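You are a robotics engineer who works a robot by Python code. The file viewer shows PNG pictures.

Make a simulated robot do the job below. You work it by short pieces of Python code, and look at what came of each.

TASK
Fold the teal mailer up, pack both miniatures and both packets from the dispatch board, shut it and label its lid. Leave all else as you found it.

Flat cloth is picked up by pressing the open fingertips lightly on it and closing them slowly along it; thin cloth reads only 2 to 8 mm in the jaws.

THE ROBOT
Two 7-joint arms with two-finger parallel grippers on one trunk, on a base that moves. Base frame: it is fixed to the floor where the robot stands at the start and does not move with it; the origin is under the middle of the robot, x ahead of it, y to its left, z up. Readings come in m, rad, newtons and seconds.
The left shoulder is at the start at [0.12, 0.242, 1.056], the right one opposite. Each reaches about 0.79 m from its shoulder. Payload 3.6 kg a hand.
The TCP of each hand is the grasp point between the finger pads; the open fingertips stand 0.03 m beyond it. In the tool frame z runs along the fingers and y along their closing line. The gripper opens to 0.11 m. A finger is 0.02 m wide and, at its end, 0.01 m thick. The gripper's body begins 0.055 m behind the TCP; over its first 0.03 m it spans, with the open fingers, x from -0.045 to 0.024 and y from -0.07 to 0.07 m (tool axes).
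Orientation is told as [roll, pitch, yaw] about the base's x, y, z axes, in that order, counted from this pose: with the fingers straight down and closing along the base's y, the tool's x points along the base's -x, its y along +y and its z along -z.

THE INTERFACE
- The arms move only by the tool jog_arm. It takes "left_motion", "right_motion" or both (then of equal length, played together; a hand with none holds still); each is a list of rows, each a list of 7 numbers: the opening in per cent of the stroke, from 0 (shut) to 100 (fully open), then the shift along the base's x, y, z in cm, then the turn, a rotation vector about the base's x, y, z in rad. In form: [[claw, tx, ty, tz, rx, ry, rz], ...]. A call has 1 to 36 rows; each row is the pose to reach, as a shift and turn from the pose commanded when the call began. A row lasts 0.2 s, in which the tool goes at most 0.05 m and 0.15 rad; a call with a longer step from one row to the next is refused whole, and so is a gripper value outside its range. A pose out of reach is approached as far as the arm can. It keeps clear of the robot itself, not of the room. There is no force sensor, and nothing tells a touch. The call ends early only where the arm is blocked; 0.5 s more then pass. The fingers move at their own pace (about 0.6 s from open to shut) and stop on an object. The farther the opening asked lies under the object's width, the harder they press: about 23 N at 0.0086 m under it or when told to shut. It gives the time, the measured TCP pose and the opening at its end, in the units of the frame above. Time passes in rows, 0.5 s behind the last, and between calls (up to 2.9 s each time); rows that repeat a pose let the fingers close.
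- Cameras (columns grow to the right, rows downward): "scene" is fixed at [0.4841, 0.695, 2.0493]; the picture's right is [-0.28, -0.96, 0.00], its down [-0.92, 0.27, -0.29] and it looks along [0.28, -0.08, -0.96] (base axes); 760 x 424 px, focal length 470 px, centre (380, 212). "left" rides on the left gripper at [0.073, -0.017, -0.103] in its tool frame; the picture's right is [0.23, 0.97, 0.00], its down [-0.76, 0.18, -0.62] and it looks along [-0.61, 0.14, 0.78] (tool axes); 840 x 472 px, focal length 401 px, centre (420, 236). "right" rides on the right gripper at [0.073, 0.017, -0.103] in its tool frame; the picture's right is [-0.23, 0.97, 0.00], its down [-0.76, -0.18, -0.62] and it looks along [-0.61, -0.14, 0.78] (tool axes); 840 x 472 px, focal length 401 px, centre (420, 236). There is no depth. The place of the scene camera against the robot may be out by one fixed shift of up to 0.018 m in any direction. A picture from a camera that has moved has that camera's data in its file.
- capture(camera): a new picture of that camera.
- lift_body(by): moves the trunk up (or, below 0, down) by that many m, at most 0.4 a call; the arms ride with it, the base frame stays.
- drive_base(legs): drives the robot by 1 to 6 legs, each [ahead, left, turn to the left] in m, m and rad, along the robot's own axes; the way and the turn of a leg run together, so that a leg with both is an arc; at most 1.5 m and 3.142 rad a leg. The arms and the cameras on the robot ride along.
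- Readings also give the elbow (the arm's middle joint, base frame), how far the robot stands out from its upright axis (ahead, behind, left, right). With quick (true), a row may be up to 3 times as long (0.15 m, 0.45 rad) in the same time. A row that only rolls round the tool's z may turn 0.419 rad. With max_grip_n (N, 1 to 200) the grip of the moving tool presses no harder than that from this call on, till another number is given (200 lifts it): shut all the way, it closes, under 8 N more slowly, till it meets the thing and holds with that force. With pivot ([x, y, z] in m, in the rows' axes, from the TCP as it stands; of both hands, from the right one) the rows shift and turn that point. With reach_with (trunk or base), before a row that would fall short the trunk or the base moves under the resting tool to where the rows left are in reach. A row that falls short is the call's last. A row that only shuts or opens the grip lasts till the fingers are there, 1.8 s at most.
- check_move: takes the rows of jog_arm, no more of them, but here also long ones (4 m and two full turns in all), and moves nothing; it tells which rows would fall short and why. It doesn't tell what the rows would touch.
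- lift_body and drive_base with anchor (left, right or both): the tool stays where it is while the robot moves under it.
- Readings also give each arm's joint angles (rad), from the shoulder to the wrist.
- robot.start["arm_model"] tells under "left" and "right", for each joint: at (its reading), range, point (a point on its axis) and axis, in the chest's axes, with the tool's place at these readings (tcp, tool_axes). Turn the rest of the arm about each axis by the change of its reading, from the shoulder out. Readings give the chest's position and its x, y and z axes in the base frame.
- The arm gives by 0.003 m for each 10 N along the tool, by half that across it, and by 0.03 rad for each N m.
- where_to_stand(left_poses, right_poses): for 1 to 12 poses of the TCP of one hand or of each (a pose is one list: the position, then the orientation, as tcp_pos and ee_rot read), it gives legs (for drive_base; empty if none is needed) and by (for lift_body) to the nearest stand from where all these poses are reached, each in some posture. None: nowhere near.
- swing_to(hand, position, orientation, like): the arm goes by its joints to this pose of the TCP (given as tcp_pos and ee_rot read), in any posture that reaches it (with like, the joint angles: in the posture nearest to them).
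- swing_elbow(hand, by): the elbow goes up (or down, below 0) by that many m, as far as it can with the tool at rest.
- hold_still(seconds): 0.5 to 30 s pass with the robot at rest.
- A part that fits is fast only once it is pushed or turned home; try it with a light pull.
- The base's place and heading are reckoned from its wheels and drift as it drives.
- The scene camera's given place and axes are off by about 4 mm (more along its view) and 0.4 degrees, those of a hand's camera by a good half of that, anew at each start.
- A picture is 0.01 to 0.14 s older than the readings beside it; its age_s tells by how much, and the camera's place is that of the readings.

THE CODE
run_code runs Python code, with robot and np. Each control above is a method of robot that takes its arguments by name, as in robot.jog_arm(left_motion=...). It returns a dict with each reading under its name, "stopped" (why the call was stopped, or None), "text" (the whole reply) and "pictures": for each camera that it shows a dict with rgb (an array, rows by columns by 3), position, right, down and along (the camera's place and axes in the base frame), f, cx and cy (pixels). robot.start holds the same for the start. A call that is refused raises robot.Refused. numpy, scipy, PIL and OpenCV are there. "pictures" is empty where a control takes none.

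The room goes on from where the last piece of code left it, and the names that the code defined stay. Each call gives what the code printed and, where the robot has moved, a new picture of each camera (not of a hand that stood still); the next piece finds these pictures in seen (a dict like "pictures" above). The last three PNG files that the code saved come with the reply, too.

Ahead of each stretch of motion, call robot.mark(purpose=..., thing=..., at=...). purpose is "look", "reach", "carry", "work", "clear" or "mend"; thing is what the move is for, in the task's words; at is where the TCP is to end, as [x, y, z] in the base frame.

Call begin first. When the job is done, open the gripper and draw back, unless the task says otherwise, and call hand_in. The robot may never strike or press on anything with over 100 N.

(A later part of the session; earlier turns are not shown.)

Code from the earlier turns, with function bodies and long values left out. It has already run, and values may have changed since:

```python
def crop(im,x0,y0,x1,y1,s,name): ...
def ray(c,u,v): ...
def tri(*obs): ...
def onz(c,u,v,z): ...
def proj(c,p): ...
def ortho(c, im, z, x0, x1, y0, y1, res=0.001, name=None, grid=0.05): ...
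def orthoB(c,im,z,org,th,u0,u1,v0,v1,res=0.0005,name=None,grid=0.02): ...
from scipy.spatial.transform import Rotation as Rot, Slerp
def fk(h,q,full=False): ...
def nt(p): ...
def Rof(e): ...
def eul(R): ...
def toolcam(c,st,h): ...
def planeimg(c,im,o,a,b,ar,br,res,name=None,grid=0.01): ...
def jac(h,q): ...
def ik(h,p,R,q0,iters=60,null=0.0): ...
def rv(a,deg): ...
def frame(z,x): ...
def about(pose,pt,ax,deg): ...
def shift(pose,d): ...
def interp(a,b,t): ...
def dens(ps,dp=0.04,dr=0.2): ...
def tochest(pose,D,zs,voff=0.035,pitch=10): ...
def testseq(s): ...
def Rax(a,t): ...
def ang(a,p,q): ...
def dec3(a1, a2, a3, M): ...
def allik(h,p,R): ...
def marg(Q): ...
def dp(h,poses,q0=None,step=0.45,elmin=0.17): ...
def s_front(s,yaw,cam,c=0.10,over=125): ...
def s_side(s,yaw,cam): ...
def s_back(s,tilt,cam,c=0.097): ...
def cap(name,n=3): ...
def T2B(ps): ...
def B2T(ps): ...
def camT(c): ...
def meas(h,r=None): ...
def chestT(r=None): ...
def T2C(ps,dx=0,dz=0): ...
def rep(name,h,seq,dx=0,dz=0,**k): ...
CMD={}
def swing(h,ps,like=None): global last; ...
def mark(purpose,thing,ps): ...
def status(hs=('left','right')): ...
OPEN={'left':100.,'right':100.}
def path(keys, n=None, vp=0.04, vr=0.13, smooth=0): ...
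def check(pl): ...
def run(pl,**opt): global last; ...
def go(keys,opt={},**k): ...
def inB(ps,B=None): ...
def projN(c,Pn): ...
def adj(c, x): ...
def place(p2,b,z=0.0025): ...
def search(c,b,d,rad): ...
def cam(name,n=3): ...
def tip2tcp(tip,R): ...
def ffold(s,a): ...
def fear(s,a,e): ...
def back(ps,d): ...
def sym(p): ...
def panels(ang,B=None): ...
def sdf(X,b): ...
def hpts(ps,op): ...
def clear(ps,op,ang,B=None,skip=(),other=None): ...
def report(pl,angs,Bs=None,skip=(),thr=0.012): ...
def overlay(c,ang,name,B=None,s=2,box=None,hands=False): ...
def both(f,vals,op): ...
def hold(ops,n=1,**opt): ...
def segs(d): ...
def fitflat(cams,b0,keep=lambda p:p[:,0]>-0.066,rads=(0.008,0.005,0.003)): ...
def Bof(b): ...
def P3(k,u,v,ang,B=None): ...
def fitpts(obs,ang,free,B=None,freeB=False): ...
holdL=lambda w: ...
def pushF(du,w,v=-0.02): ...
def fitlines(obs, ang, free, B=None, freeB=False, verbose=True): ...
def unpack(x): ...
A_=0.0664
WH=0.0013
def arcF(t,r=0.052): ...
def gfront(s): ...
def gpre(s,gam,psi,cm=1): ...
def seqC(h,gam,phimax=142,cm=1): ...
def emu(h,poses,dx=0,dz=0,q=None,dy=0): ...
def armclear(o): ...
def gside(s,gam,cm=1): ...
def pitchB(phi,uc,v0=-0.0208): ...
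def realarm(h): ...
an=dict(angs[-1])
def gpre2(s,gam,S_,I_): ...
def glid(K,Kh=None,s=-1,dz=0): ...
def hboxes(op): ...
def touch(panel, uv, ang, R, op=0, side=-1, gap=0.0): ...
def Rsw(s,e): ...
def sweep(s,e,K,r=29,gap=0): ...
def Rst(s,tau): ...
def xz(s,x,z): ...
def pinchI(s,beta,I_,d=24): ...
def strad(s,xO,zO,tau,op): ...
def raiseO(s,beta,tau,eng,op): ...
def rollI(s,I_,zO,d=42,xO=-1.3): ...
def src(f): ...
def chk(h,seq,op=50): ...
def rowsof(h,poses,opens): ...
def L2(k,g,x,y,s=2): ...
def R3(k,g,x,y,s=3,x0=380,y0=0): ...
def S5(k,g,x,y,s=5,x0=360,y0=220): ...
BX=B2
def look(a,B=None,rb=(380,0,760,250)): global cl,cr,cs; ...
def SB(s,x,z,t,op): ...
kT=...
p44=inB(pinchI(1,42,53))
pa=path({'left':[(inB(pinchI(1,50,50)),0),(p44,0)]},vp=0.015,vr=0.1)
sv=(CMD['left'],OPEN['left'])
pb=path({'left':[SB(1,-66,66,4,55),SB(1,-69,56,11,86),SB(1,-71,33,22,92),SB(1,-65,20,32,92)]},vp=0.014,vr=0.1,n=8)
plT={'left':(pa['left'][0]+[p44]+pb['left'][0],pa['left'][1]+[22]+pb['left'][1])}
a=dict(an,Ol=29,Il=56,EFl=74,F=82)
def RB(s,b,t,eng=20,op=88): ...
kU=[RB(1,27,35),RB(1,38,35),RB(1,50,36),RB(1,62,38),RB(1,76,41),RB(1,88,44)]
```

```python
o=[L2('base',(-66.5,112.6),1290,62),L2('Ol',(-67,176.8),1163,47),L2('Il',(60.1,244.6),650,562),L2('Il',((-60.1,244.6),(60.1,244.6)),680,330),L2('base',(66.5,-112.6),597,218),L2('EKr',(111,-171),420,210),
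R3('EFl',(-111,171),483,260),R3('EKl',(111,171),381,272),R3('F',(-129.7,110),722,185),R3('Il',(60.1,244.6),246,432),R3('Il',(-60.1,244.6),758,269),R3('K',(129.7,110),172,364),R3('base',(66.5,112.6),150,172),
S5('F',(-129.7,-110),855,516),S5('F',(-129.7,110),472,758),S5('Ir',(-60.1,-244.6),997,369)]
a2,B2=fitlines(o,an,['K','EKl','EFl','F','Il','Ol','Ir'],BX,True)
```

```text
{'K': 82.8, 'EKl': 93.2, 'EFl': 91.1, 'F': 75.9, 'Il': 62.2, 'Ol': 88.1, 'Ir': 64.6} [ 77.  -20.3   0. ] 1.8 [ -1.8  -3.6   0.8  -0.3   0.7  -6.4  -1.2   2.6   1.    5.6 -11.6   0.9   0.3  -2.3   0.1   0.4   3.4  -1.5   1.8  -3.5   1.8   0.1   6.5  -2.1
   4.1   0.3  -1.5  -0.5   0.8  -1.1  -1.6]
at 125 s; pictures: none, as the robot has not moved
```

```python
def IB(s,i,z,**k):
    p,o=rollI(s,i,z,**k);return (inB(p),o)
kI=[IB(1,62,49),IB(1,76,47),IB(1,92,44),IB(1,106,40),IB(1,122,35)]
plI=path({'left':kI},vp=0.012,vr=0.08)
print(np.round(np.array(plI['left'][1])*1.1,1))
n=len(plI['left'][0]);r0=CMD['right'];kp=inB((np.array([A_,0,WH]),np.eye(3)))[0]
plI['right']=([about(r0,kp,-BX[1][:,1],6.5*min(1,(i+1)/4)) for i in range(n)],[0]*n)
angs=[dict(an,K=88,L=3,Il=90,Ol=90)]*n
report(plI,angs,skip=('Il','Sl','Ol'))
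print(plI['right'][0][-1][0])
```

```text
[77.6 56.8 55.2 54.  52.2 50.3 47.3 42.3 40.1]
left 9 {'EFl': (1.7, 'tip+', 1), 'EKl': (1.7, 'tip+', 8)}
right 9 {'L': (-7.5, 'fin+', 1), 'T': (-1.0, 'fin+', 0), 'Dr': (-7.4, 'fin+', 1)}
[ 0.142 -0.113  0.175]
at 125 s; pictures: none, as the robot has not moved
```

```python
from scipy.optimize import brentq
def IB2(s,i,z,op,xO=-1.3):
    f=lambda d: rollI(s,i,z,d=d,xO=xO)[1]*1.1-op
    d=brentq(f,25,75);p,o=rollI(s,i,z,d=d,xO=xO);return inB(p),o,d
rowsI=[(64,49,58),(74,47,58),(86,45,54.5),(98,42,54.5),(110,39,49),(120,36,43)]
rs_=[IB2(1,*r) for r in rowsI];print([round(r[2]) for r in rs_])
c0=CMD['left']
ps=[interp(c0,rs_[0][0],0.3),interp(c0,rs_[0][0],0.7)]+[r[0] for r in rs_];os_=[OPEN['left']*.7+rs_[0][1]*.3,OPEN['left']*.3+rs_[0][1]*.7]+[r[1] for r in rs_]
n=len(ps)
print([round(Rot.from_matrix(b[1]@a[1].T).magnitude(),3) for a,b in zip([c0]+ps,ps)])
plI={'left':(ps,os_),'right':([about(r0,kp,-BX[1][:,1],6.0*min(1,(i+1)/4)) for i in range(n)],[0]*n)}
mark('work','teal mailer, left inner wall',ps[-1])
run(plI)
an.update(K=88,L=2.5,F=77,Ol=90,Il=120,EFl=90,EKl=90)
look(an)
```

```text
[44, 46, 45, 49, 47, 45]
[0.009, 0.012, 0.009, 0.111, 0.118, 0.144, 0.093, 0.038]
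left t 126.6 [69.8 80.3 74. ] err mm [ 0.3 -0.1  1.7] deg [0.1 0.  0.4] open 0.0436 q [ 0.36  0.39 -0.53  1.77  1.42 -2.02  1.33] elbow [-0.18  0.28  0.21]
right t 126.6 [ 143.5 -112.7  174.7] err mm [ 0.2 -0.  -0.1] deg [-0.1 -0.   0.5] open 0.003 q [ 0.72  0.37 -0.71  1.52  1.79 -1.6  -0.46] elbow [-0.09 -0.4   0.26]
at 127 s; pictures: scene, right, left, a.png, b.png, c.png
```

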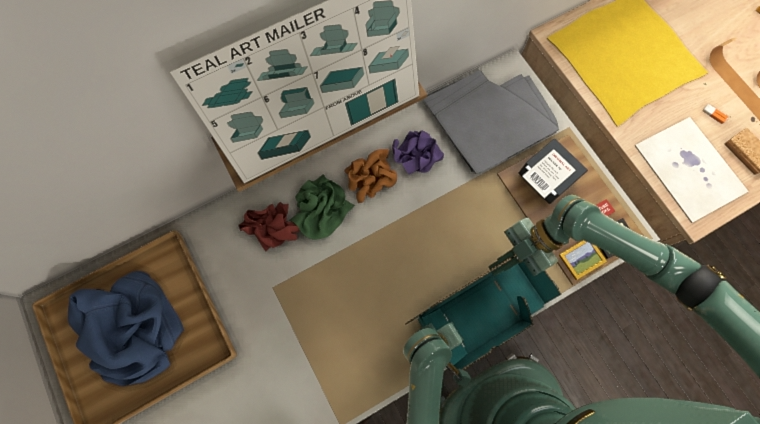

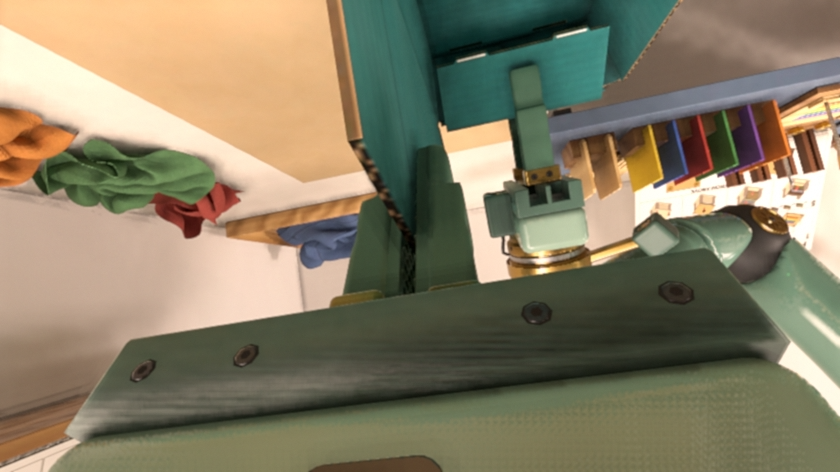

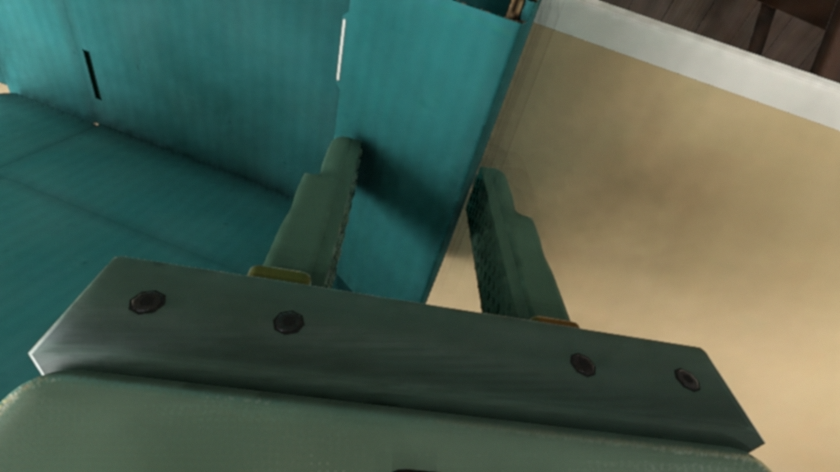

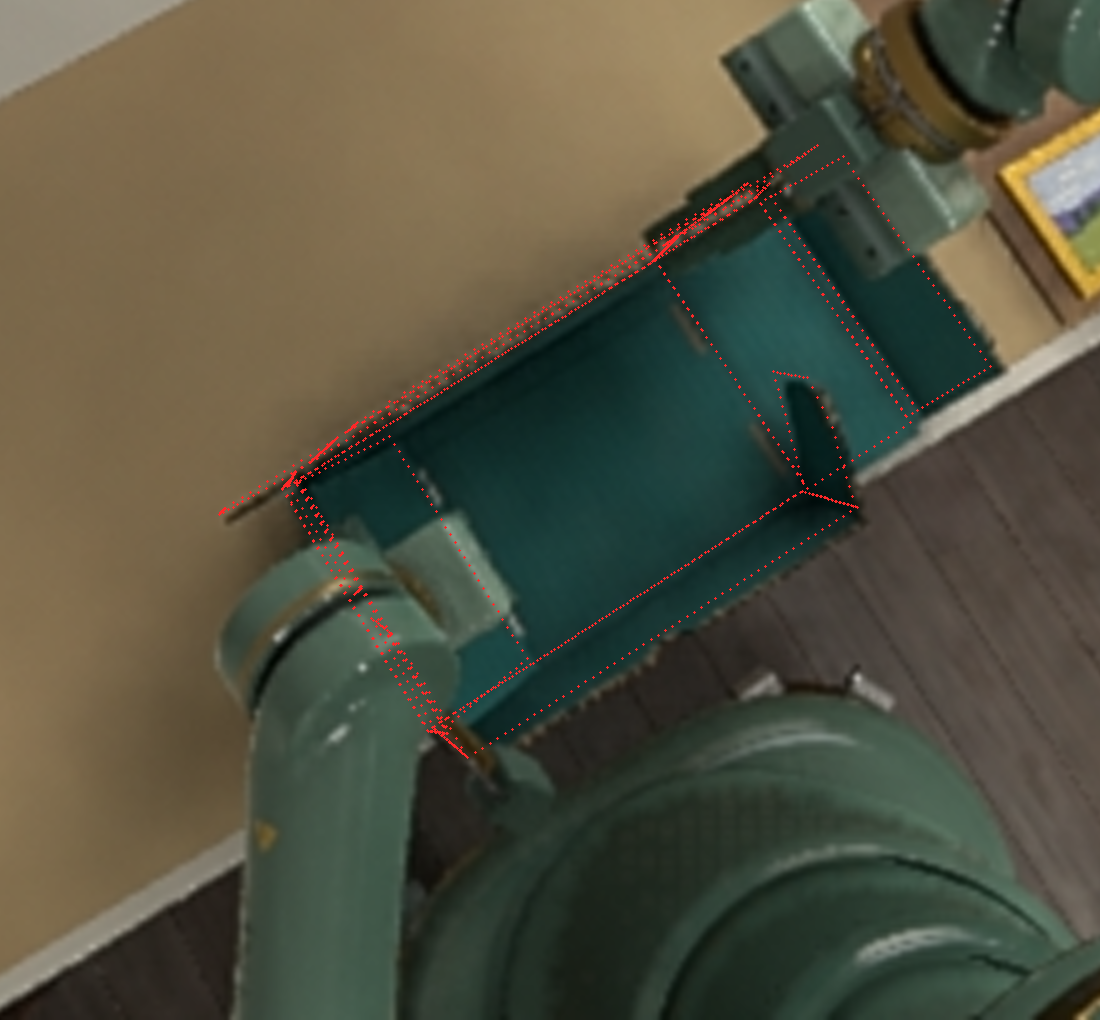

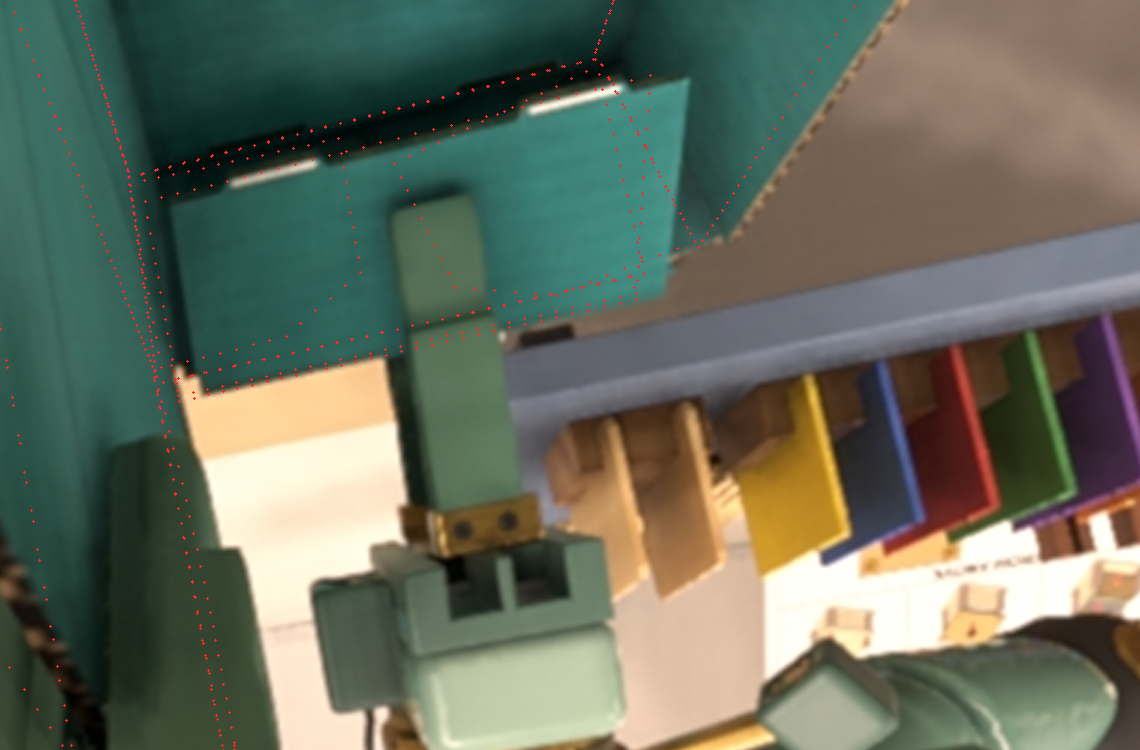

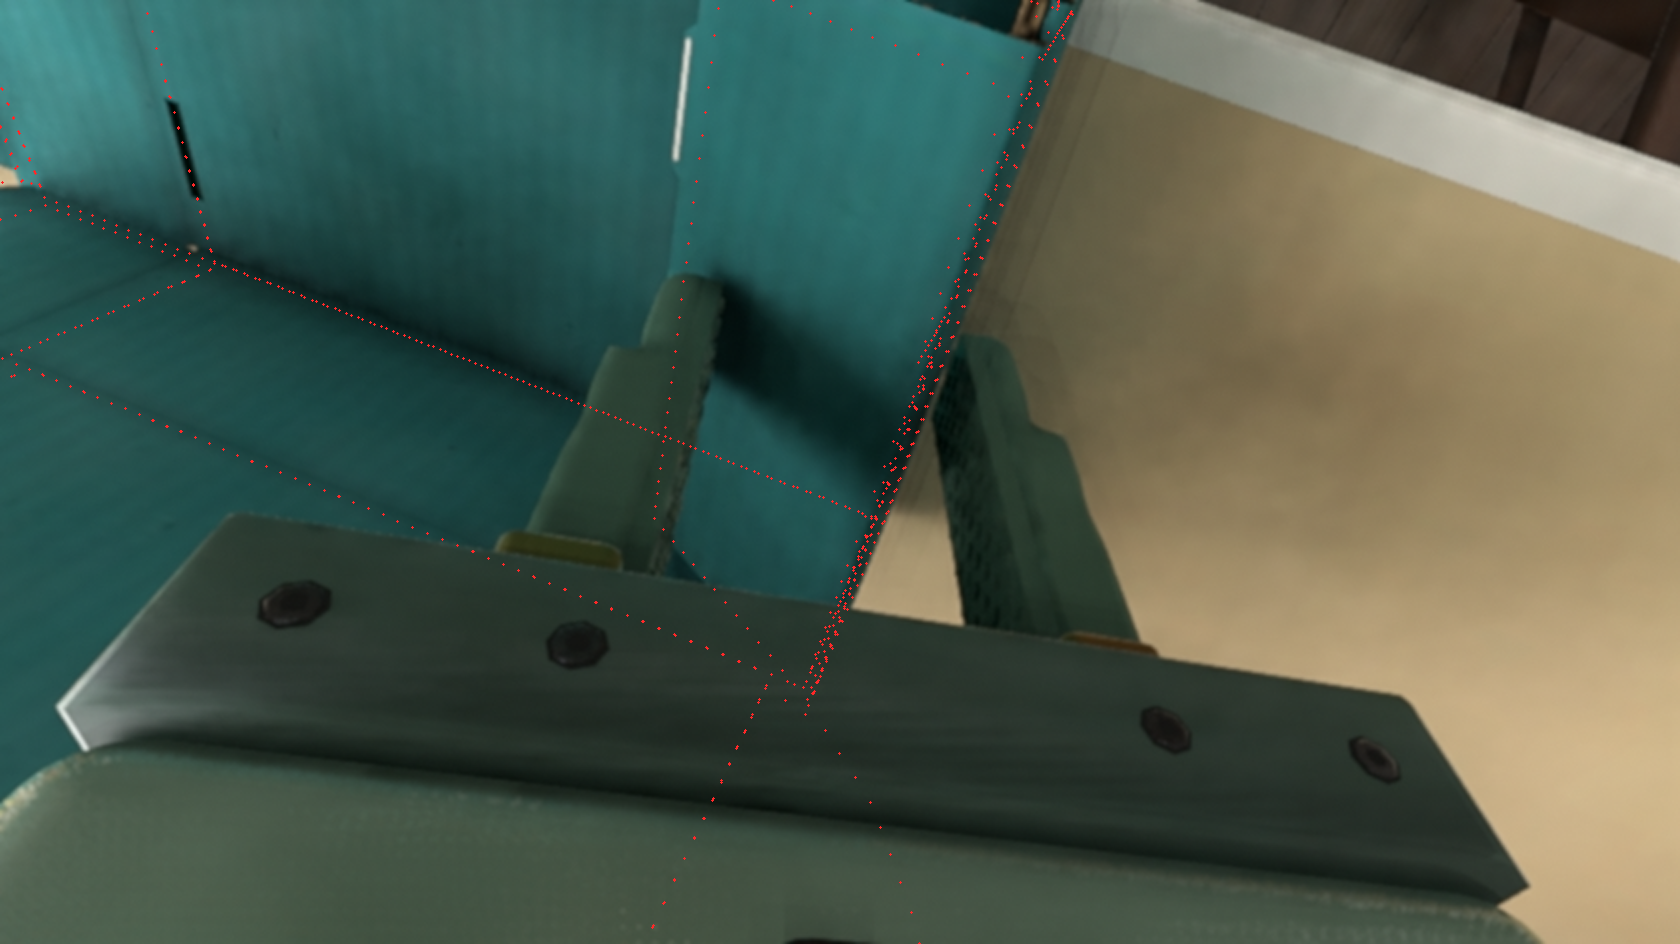

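```python
o=[L2('base',(66.5,-112.6),192,247),L2('Il',((-60.1,244.6),(60.1,244.6)),672,240),L2('Il',((-63.5,183.5),(-60.1,244.6)),950,13),L2('Il',(-63.5,183.5),1035,44),
R3('F',(-129.7,110),730,235),R3('Il',(60.1,244.6),172,205),R3('Il',(-60.1,244.6),688,78),R3('Il',(63.5,183.5),204,394),R3('Il',(-63.5,183.5),664,296),R3('K',(129.7,110),175,368),
R3('base',(-50,107),555,67),R3('base',(-20,107),460,89),R3('base',(20,107),303,131),
S5('F',(-129.7,-110),866,521),S5('Ir',(-60.1,-244.6),1003,370)]
an['Ir']=64
a2,B2=fitlines(o,an,['K','F','Il','Sl','Ol'],BX,True)
```

```text
{'K': 87.9, 'F': 74.5, 'Il': 116.2, 'Sl': -0.0, 'Ol': 90.1} [ 71.  -21.8   0. ] 1.28 [ 8.9 -1.3 -0.7  0.3  0.9 -0.8  0.3  1.  -0.9 -0.1 -1.8 -0.3 -1.9 -0.9 -1.7 -2.6  0.2  1.3  1.  -3.9 -4.1 -1.8  0.7 -3.7  0.4  0.5  0.1  0.8]
at 127 s; pictures: none, as the robot has not moved
```

```python
BX=B2;an.update(a2);U0=0.001
rowsI=[(128,34,38),(140,31,31),(151,29,23.5),(161,28,16.5),(169,27,11)]
rs_=[IB2(1,*r) for r in rowsI];print([round(r[2]) for r in rs_])
def pinchW(s,z,x=2.8): return inB(tip2tcp(xz(s,x,z),Rst(s,0)))
ps=[r[0] for r in rs_]+[pinchW(1,25)];os_=[r[1] for r in rs_]+[7.0/1.1]
print([round(Rot.from_matrix(b[1]@a[1].T).magnitude(),3) for a,b in zip([CMD['left']]+ps,ps)],[(p[0]*1000).round(1) for p in ps])
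run({'left':(ps,os_)});status(['right'])
an.update(Il=135,Sl=45)
look(an)
```

```text
Traceback (most recent call last):
  File "code84", line 4, in <module>
    rs_=[IB2(1,*r) for r in rowsI];print([round(r[2]) for r in rs_])
         ~~~^^^^^^
  File "code82", line 5, in IB2
    d=brentq(f,25,75);p,o=rollI(s,i,z,d=d,xO=xO);return inB(p),o,d
ValueError: f(a) and f(b) must have different signs
at 127 s; pictures: none, as the robot has not moved
```

```python
rs_=[IB(1,i,z,d=44) for i,z in((128,33),(140,30),(151,28),(161,26.5),(169,26))]
def pinchW(s,z,x=2.8): return inB(tip2tcp(xz(s,x,z),Rst(s,0)))
ps=[r[0] for r in rs_]+[pinchW(1,25)];os_=[r[1] for r in rs_]+[7.0/1.1]
print(np.array(os_)*1.1,[round(Rot.from_matrix(b[1]@a[1].T).magnitude(),3) for a,b in zip([CMD['left']]+ps,ps)],[(p[0]*1000).round(1) for p in ps])
run({'left':(ps,os_)});status(['right'])
an.update(Il=135,Sl=45)
look(an)
```

```text
[38.364 31.399 24.128 17.013 11.022  7.   ] [0.006, 0.06, 0.056, 0.036, 0.041, 0.096] [array([69.7, 82.3, 68.5]), array([69.6, 83.6, 64.1]), array([69.6, 85.4, 60.9]), array([69.5, 87.8, 58.7]), array([69.5, 89.5, 57.7]), array([69.5, 88. , 56.3])]
left t 128.6 [70.  79.6 71.9] err mm [ 0.5 -8.5 15.6] deg [-2.4 -0.7  0. ] open 0.0347 q [ 0.44  0.34 -0.65  1.75  1.36 -2.26  1.55] elbow [-0.16  0.26  0.21]
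right t 128.6 [ 142.1 -111.8  174.6] err mm [-1.2  0.9 -0.2] deg [ 0.2 -0.   0.5] open 0.003 q [ 0.71  0.37 -0.71  1.52  1.78 -1.59 -0.46] elbow [-0.09 -0.4   0.26]
at 130 s; pictures: scene, left, a.png, b.png, c.png
```

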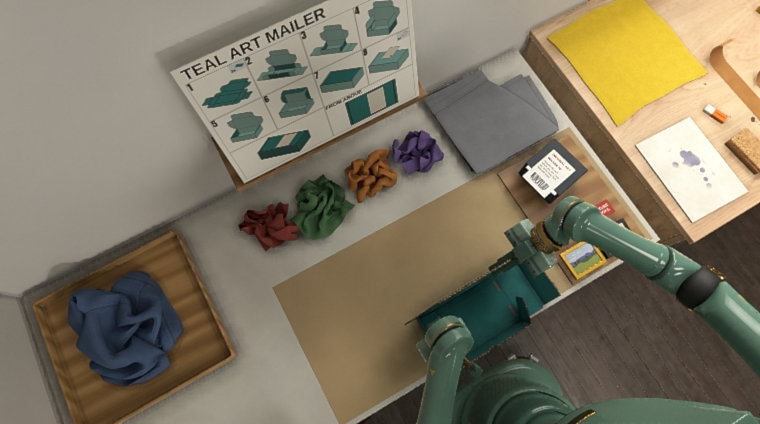

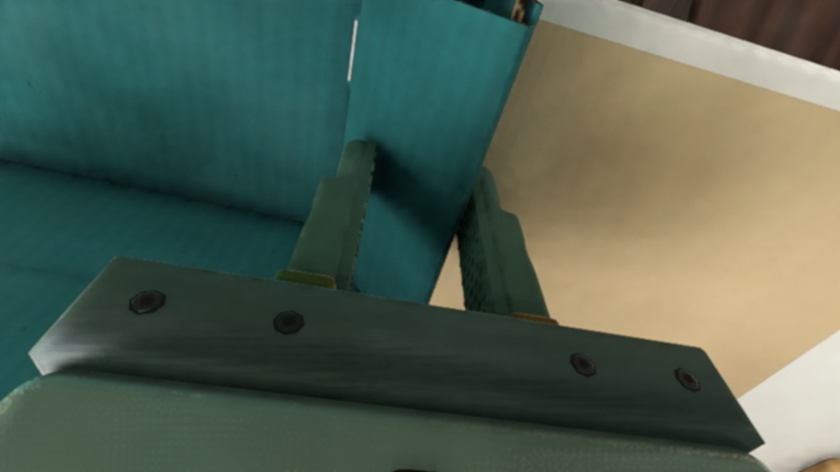

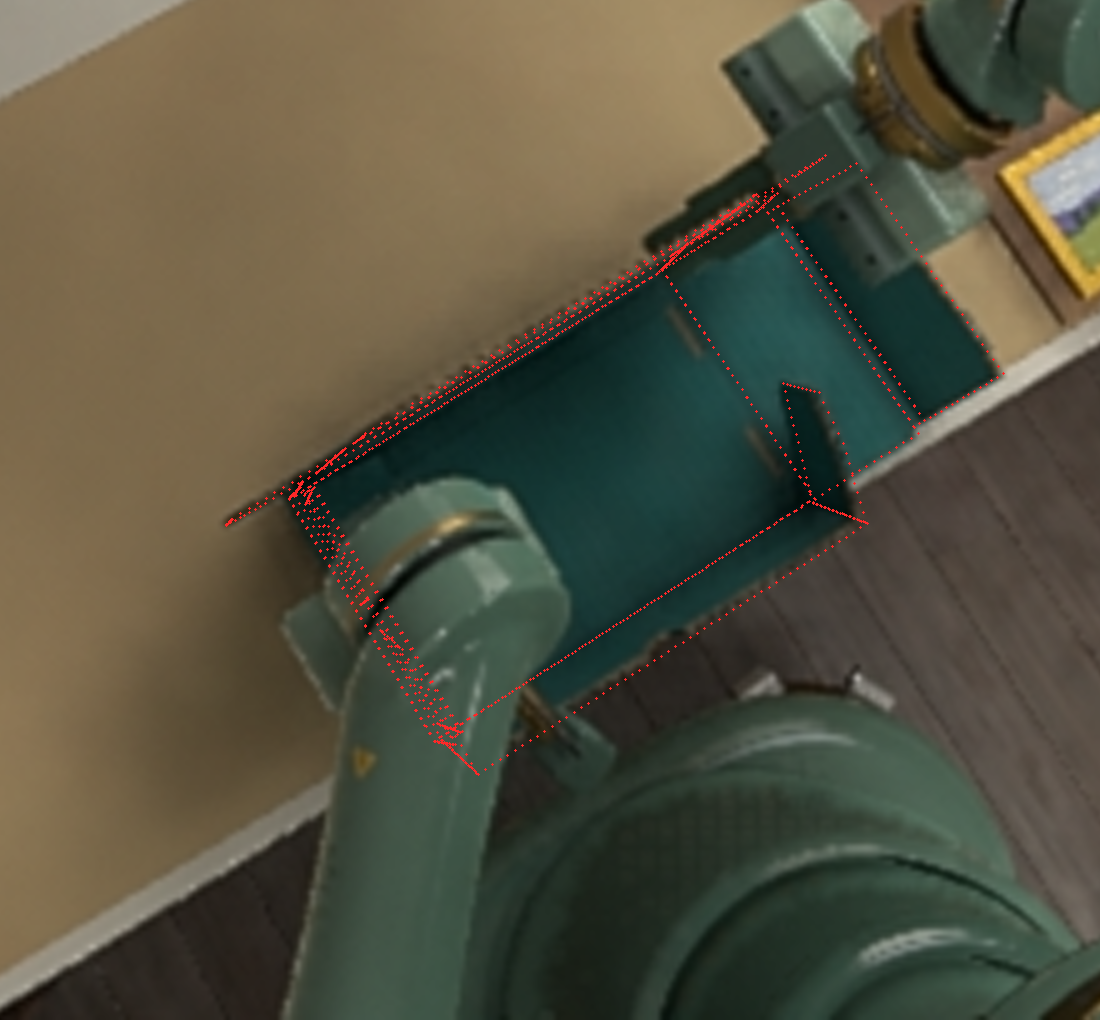

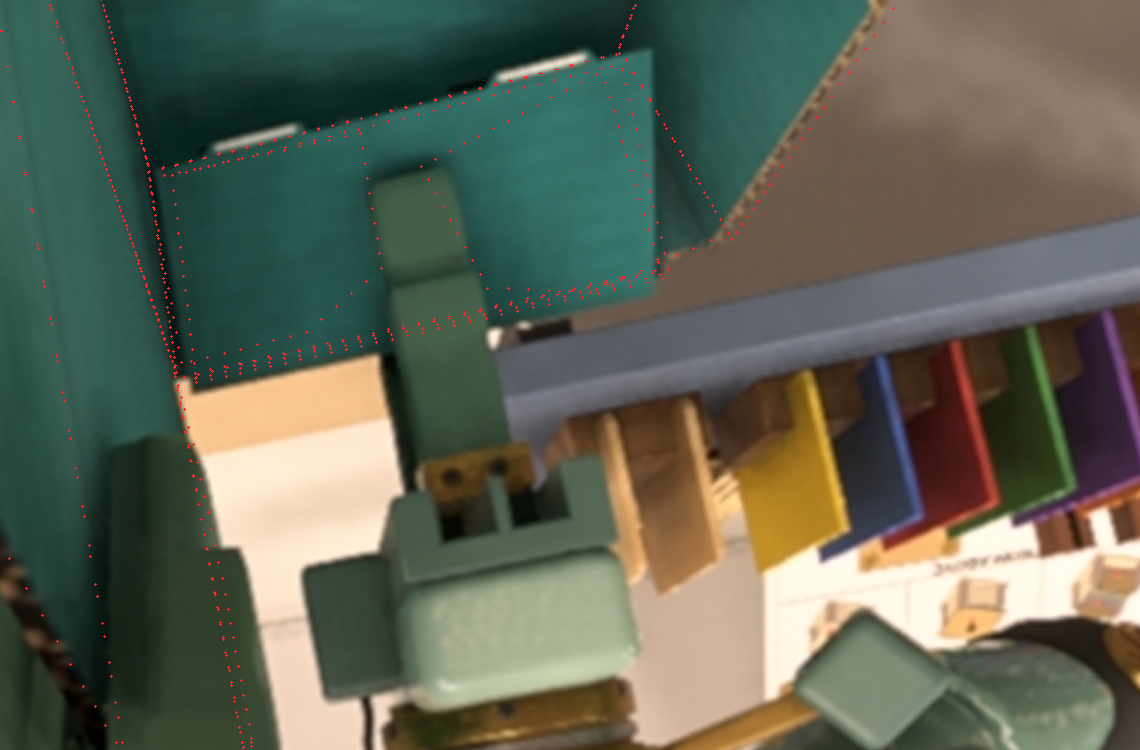

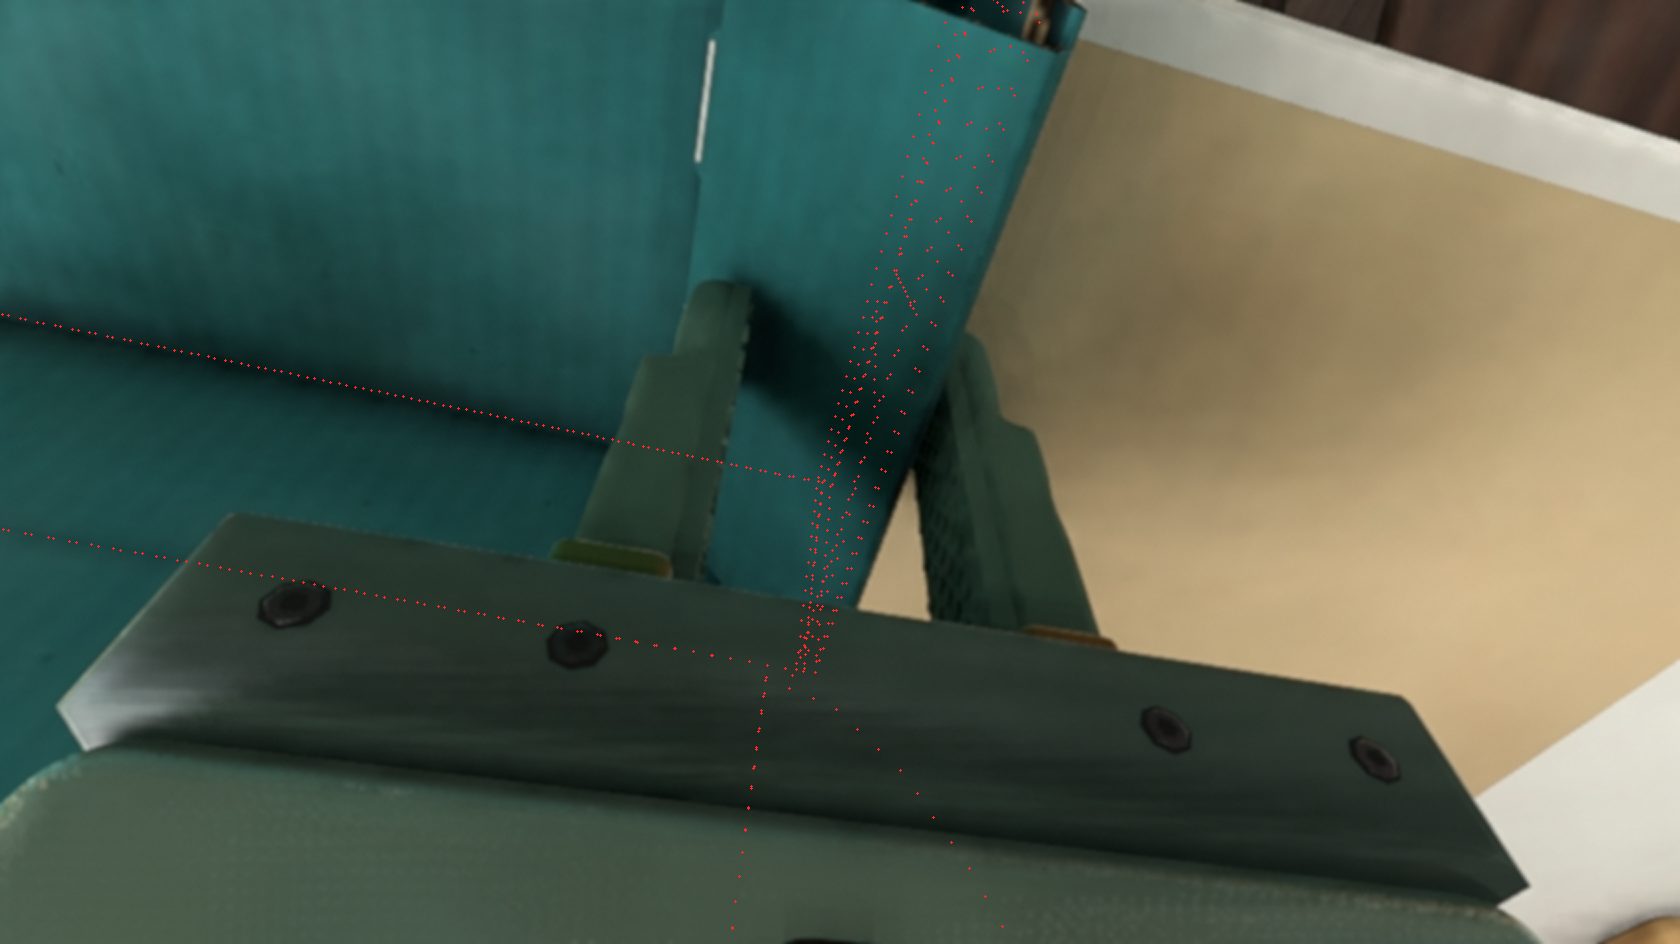

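```python
cl8_,cr8_,cs8_=cam('left',6),cam('right',6),cam('scene',6)
def bright(im,g=0.6): return (255*(im/255.)**g).astype(np.uint8)
crop(bright(cl8_['rgb']),440,0,600,110,8,'a.png')
crop(bright(cr8_['rgb']),420,0,680,150,6,'b.png')
crop(bright(cr8_['rgb']),570,50,660,120,12,'c.png')
```

```text
at 130 s; pictures: a.png, b.png, c.png
```

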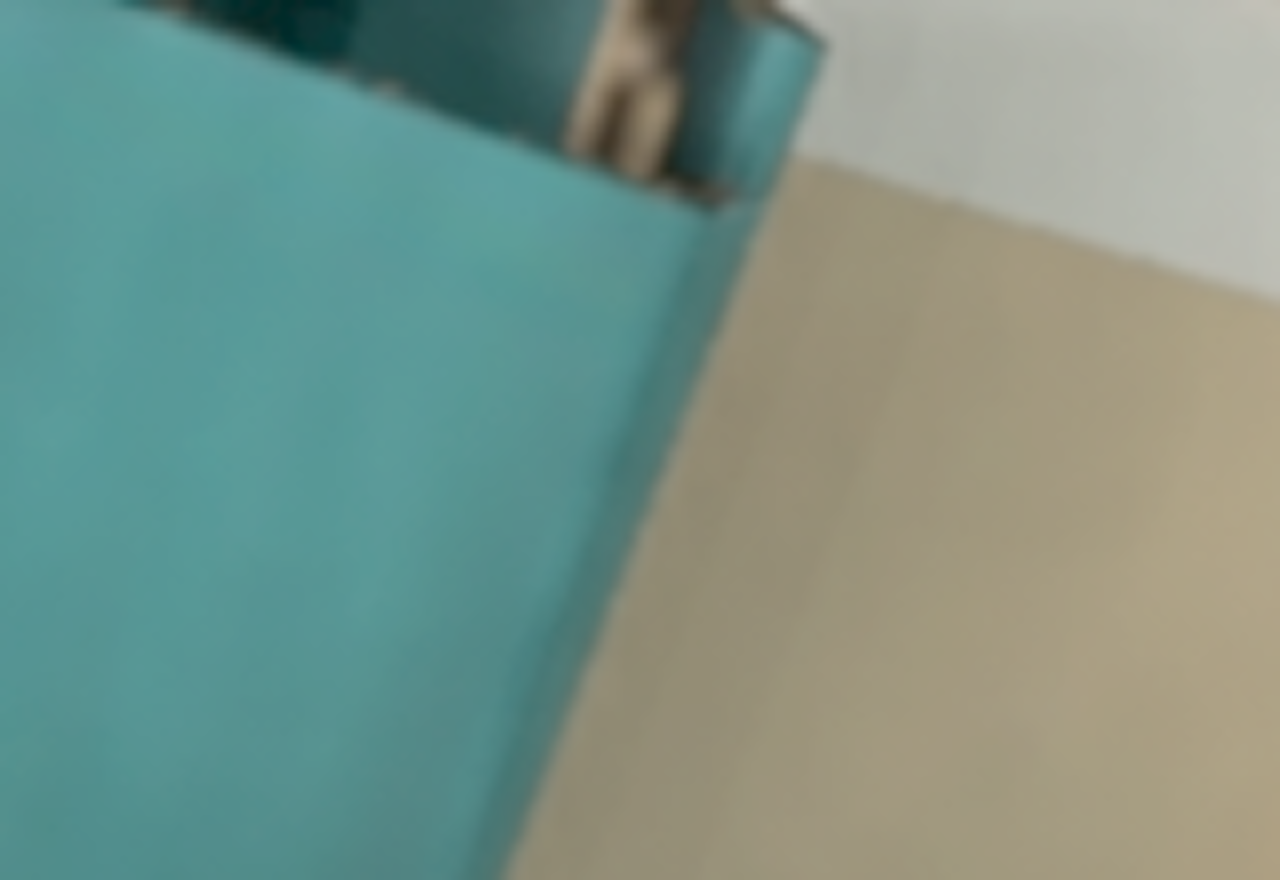

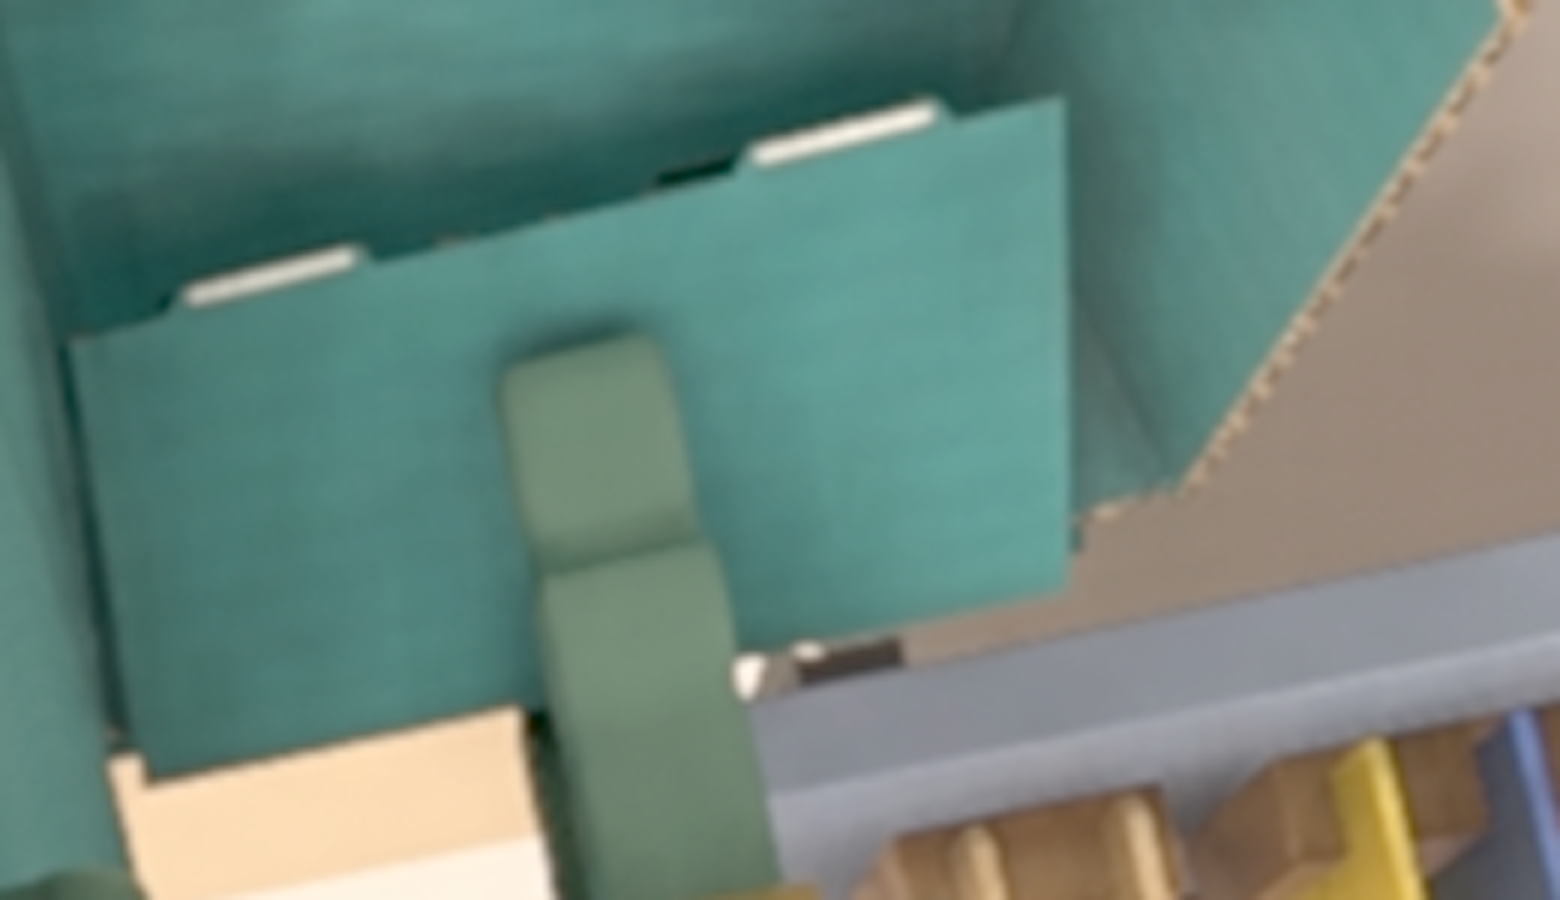

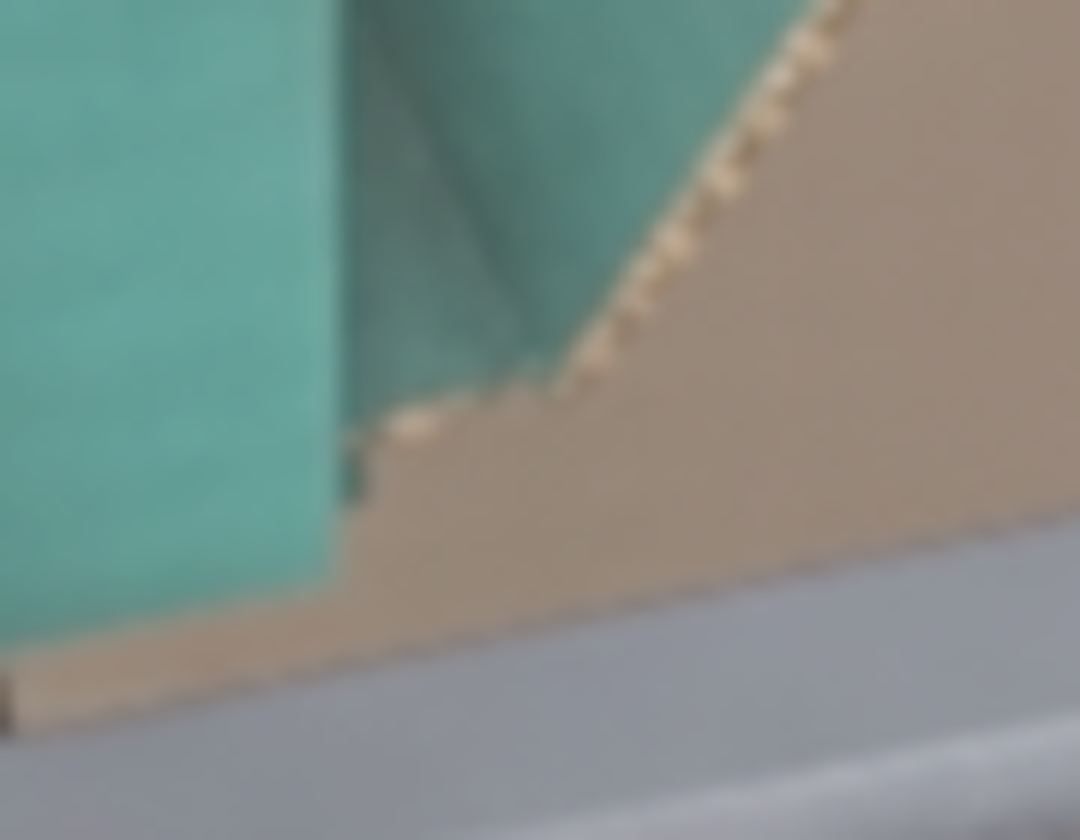

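```python
cl,cr,cs=cl8_,cr8_,cs8_
def R6(k,g,x,y): return (cr,k,g,420+x/6,y/6)
o=[(cl,'Ol',(-67,175.9),440+790/8,20/8),(cl,'Il',(-63.5,183.5),440+715/8,200/8),L2('Il',((-60.1,244.6),(60.1,244.6)),696,240),L2('base',((66.5,-110),(66.5,110)),300,375),
R6('F',(-129.7,110),1180,490),R6('Il',(60.1,244.6),70,340),R6('Il',(-60.1,244.6),1063,95),R6('Il',(63.5,183.5),148,780),R6('Il',(-63.5,183.5),1068,587),R6('Ol',(-67,175.9),1082,548),R6('base',(-20,107),660,183),
S5('F',(-129.7,-110),856,518),S5('Ir',(-60.1,-244.6),998,374)]
a2,B2=fitlines(o,dict(an,Sl=0,Il=130),['F','Il','Sl','Ol'],BX,True)
m=meas('left');print(m[0],m[0]+0.03*m[1][:,2]+m[1][:,1]*0.0173,m[0]+0.03*m[1][:,2]-m[1][:,1]*0.0173)
```

```text
{'F': 77.6, 'Il': 123.2, 'Sl': 13.2, 'Ol': 88.4} [ 71.5 -20.5   0. ] 0.74 [-0.2  0.8 -0.3 -2.9  0.1 -0.6  0.3  1.7  2.1  0.7 -1.4  1.8 -0.2  1.1 -1.1  0.1 -1.2 -0.1 -2.4 -1.   1.1  0.5  0.8  0.9]
[0.07  0.08  0.072] [0.07  0.096 0.041] [0.071 0.061 0.043]
at 130 s; pictures: none, as the robot has not moved
```

```python
BX=B2;U0=0.0
tgt,op=SB(1,-1.8,49,0,46)
m=meas('left');p1=(m[0]+[0,0.002,-0.003],tgt[1])
mark('mend','teal mailer, left inner wall',tgt)
run({'left':([interp(CMD['left'],p1,0.6),p1,interp(p1,tgt,0.6),tgt],[30,34.5,38,op])});status(['right'])
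an.update(F=77.6,Il=112,Sl=6,Ol=89)
look(an)
```

```text
left t 131.2 [70.8 72.7 80.9] err mm [0.4 1.8 0.6] deg [ 0.  -0.1  0.4] open 0.0462 q [ 0.47  0.31 -0.69  1.75  1.41 -2.37  1.65] elbow [-0.15  0.25  0.21]
right t 131.2 [ 145.4 -112.   175.4] err mm [2.1 0.7 0.6] deg [0.1 0.1 0.4] open 0.003 q [ 0.72  0.37 -0.7   1.52  1.79 -1.59 -0.45] elbow [-0.09 -0.41  0.26]
at 131 s; pictures: scene, left, a.png, b.png, c.png
```

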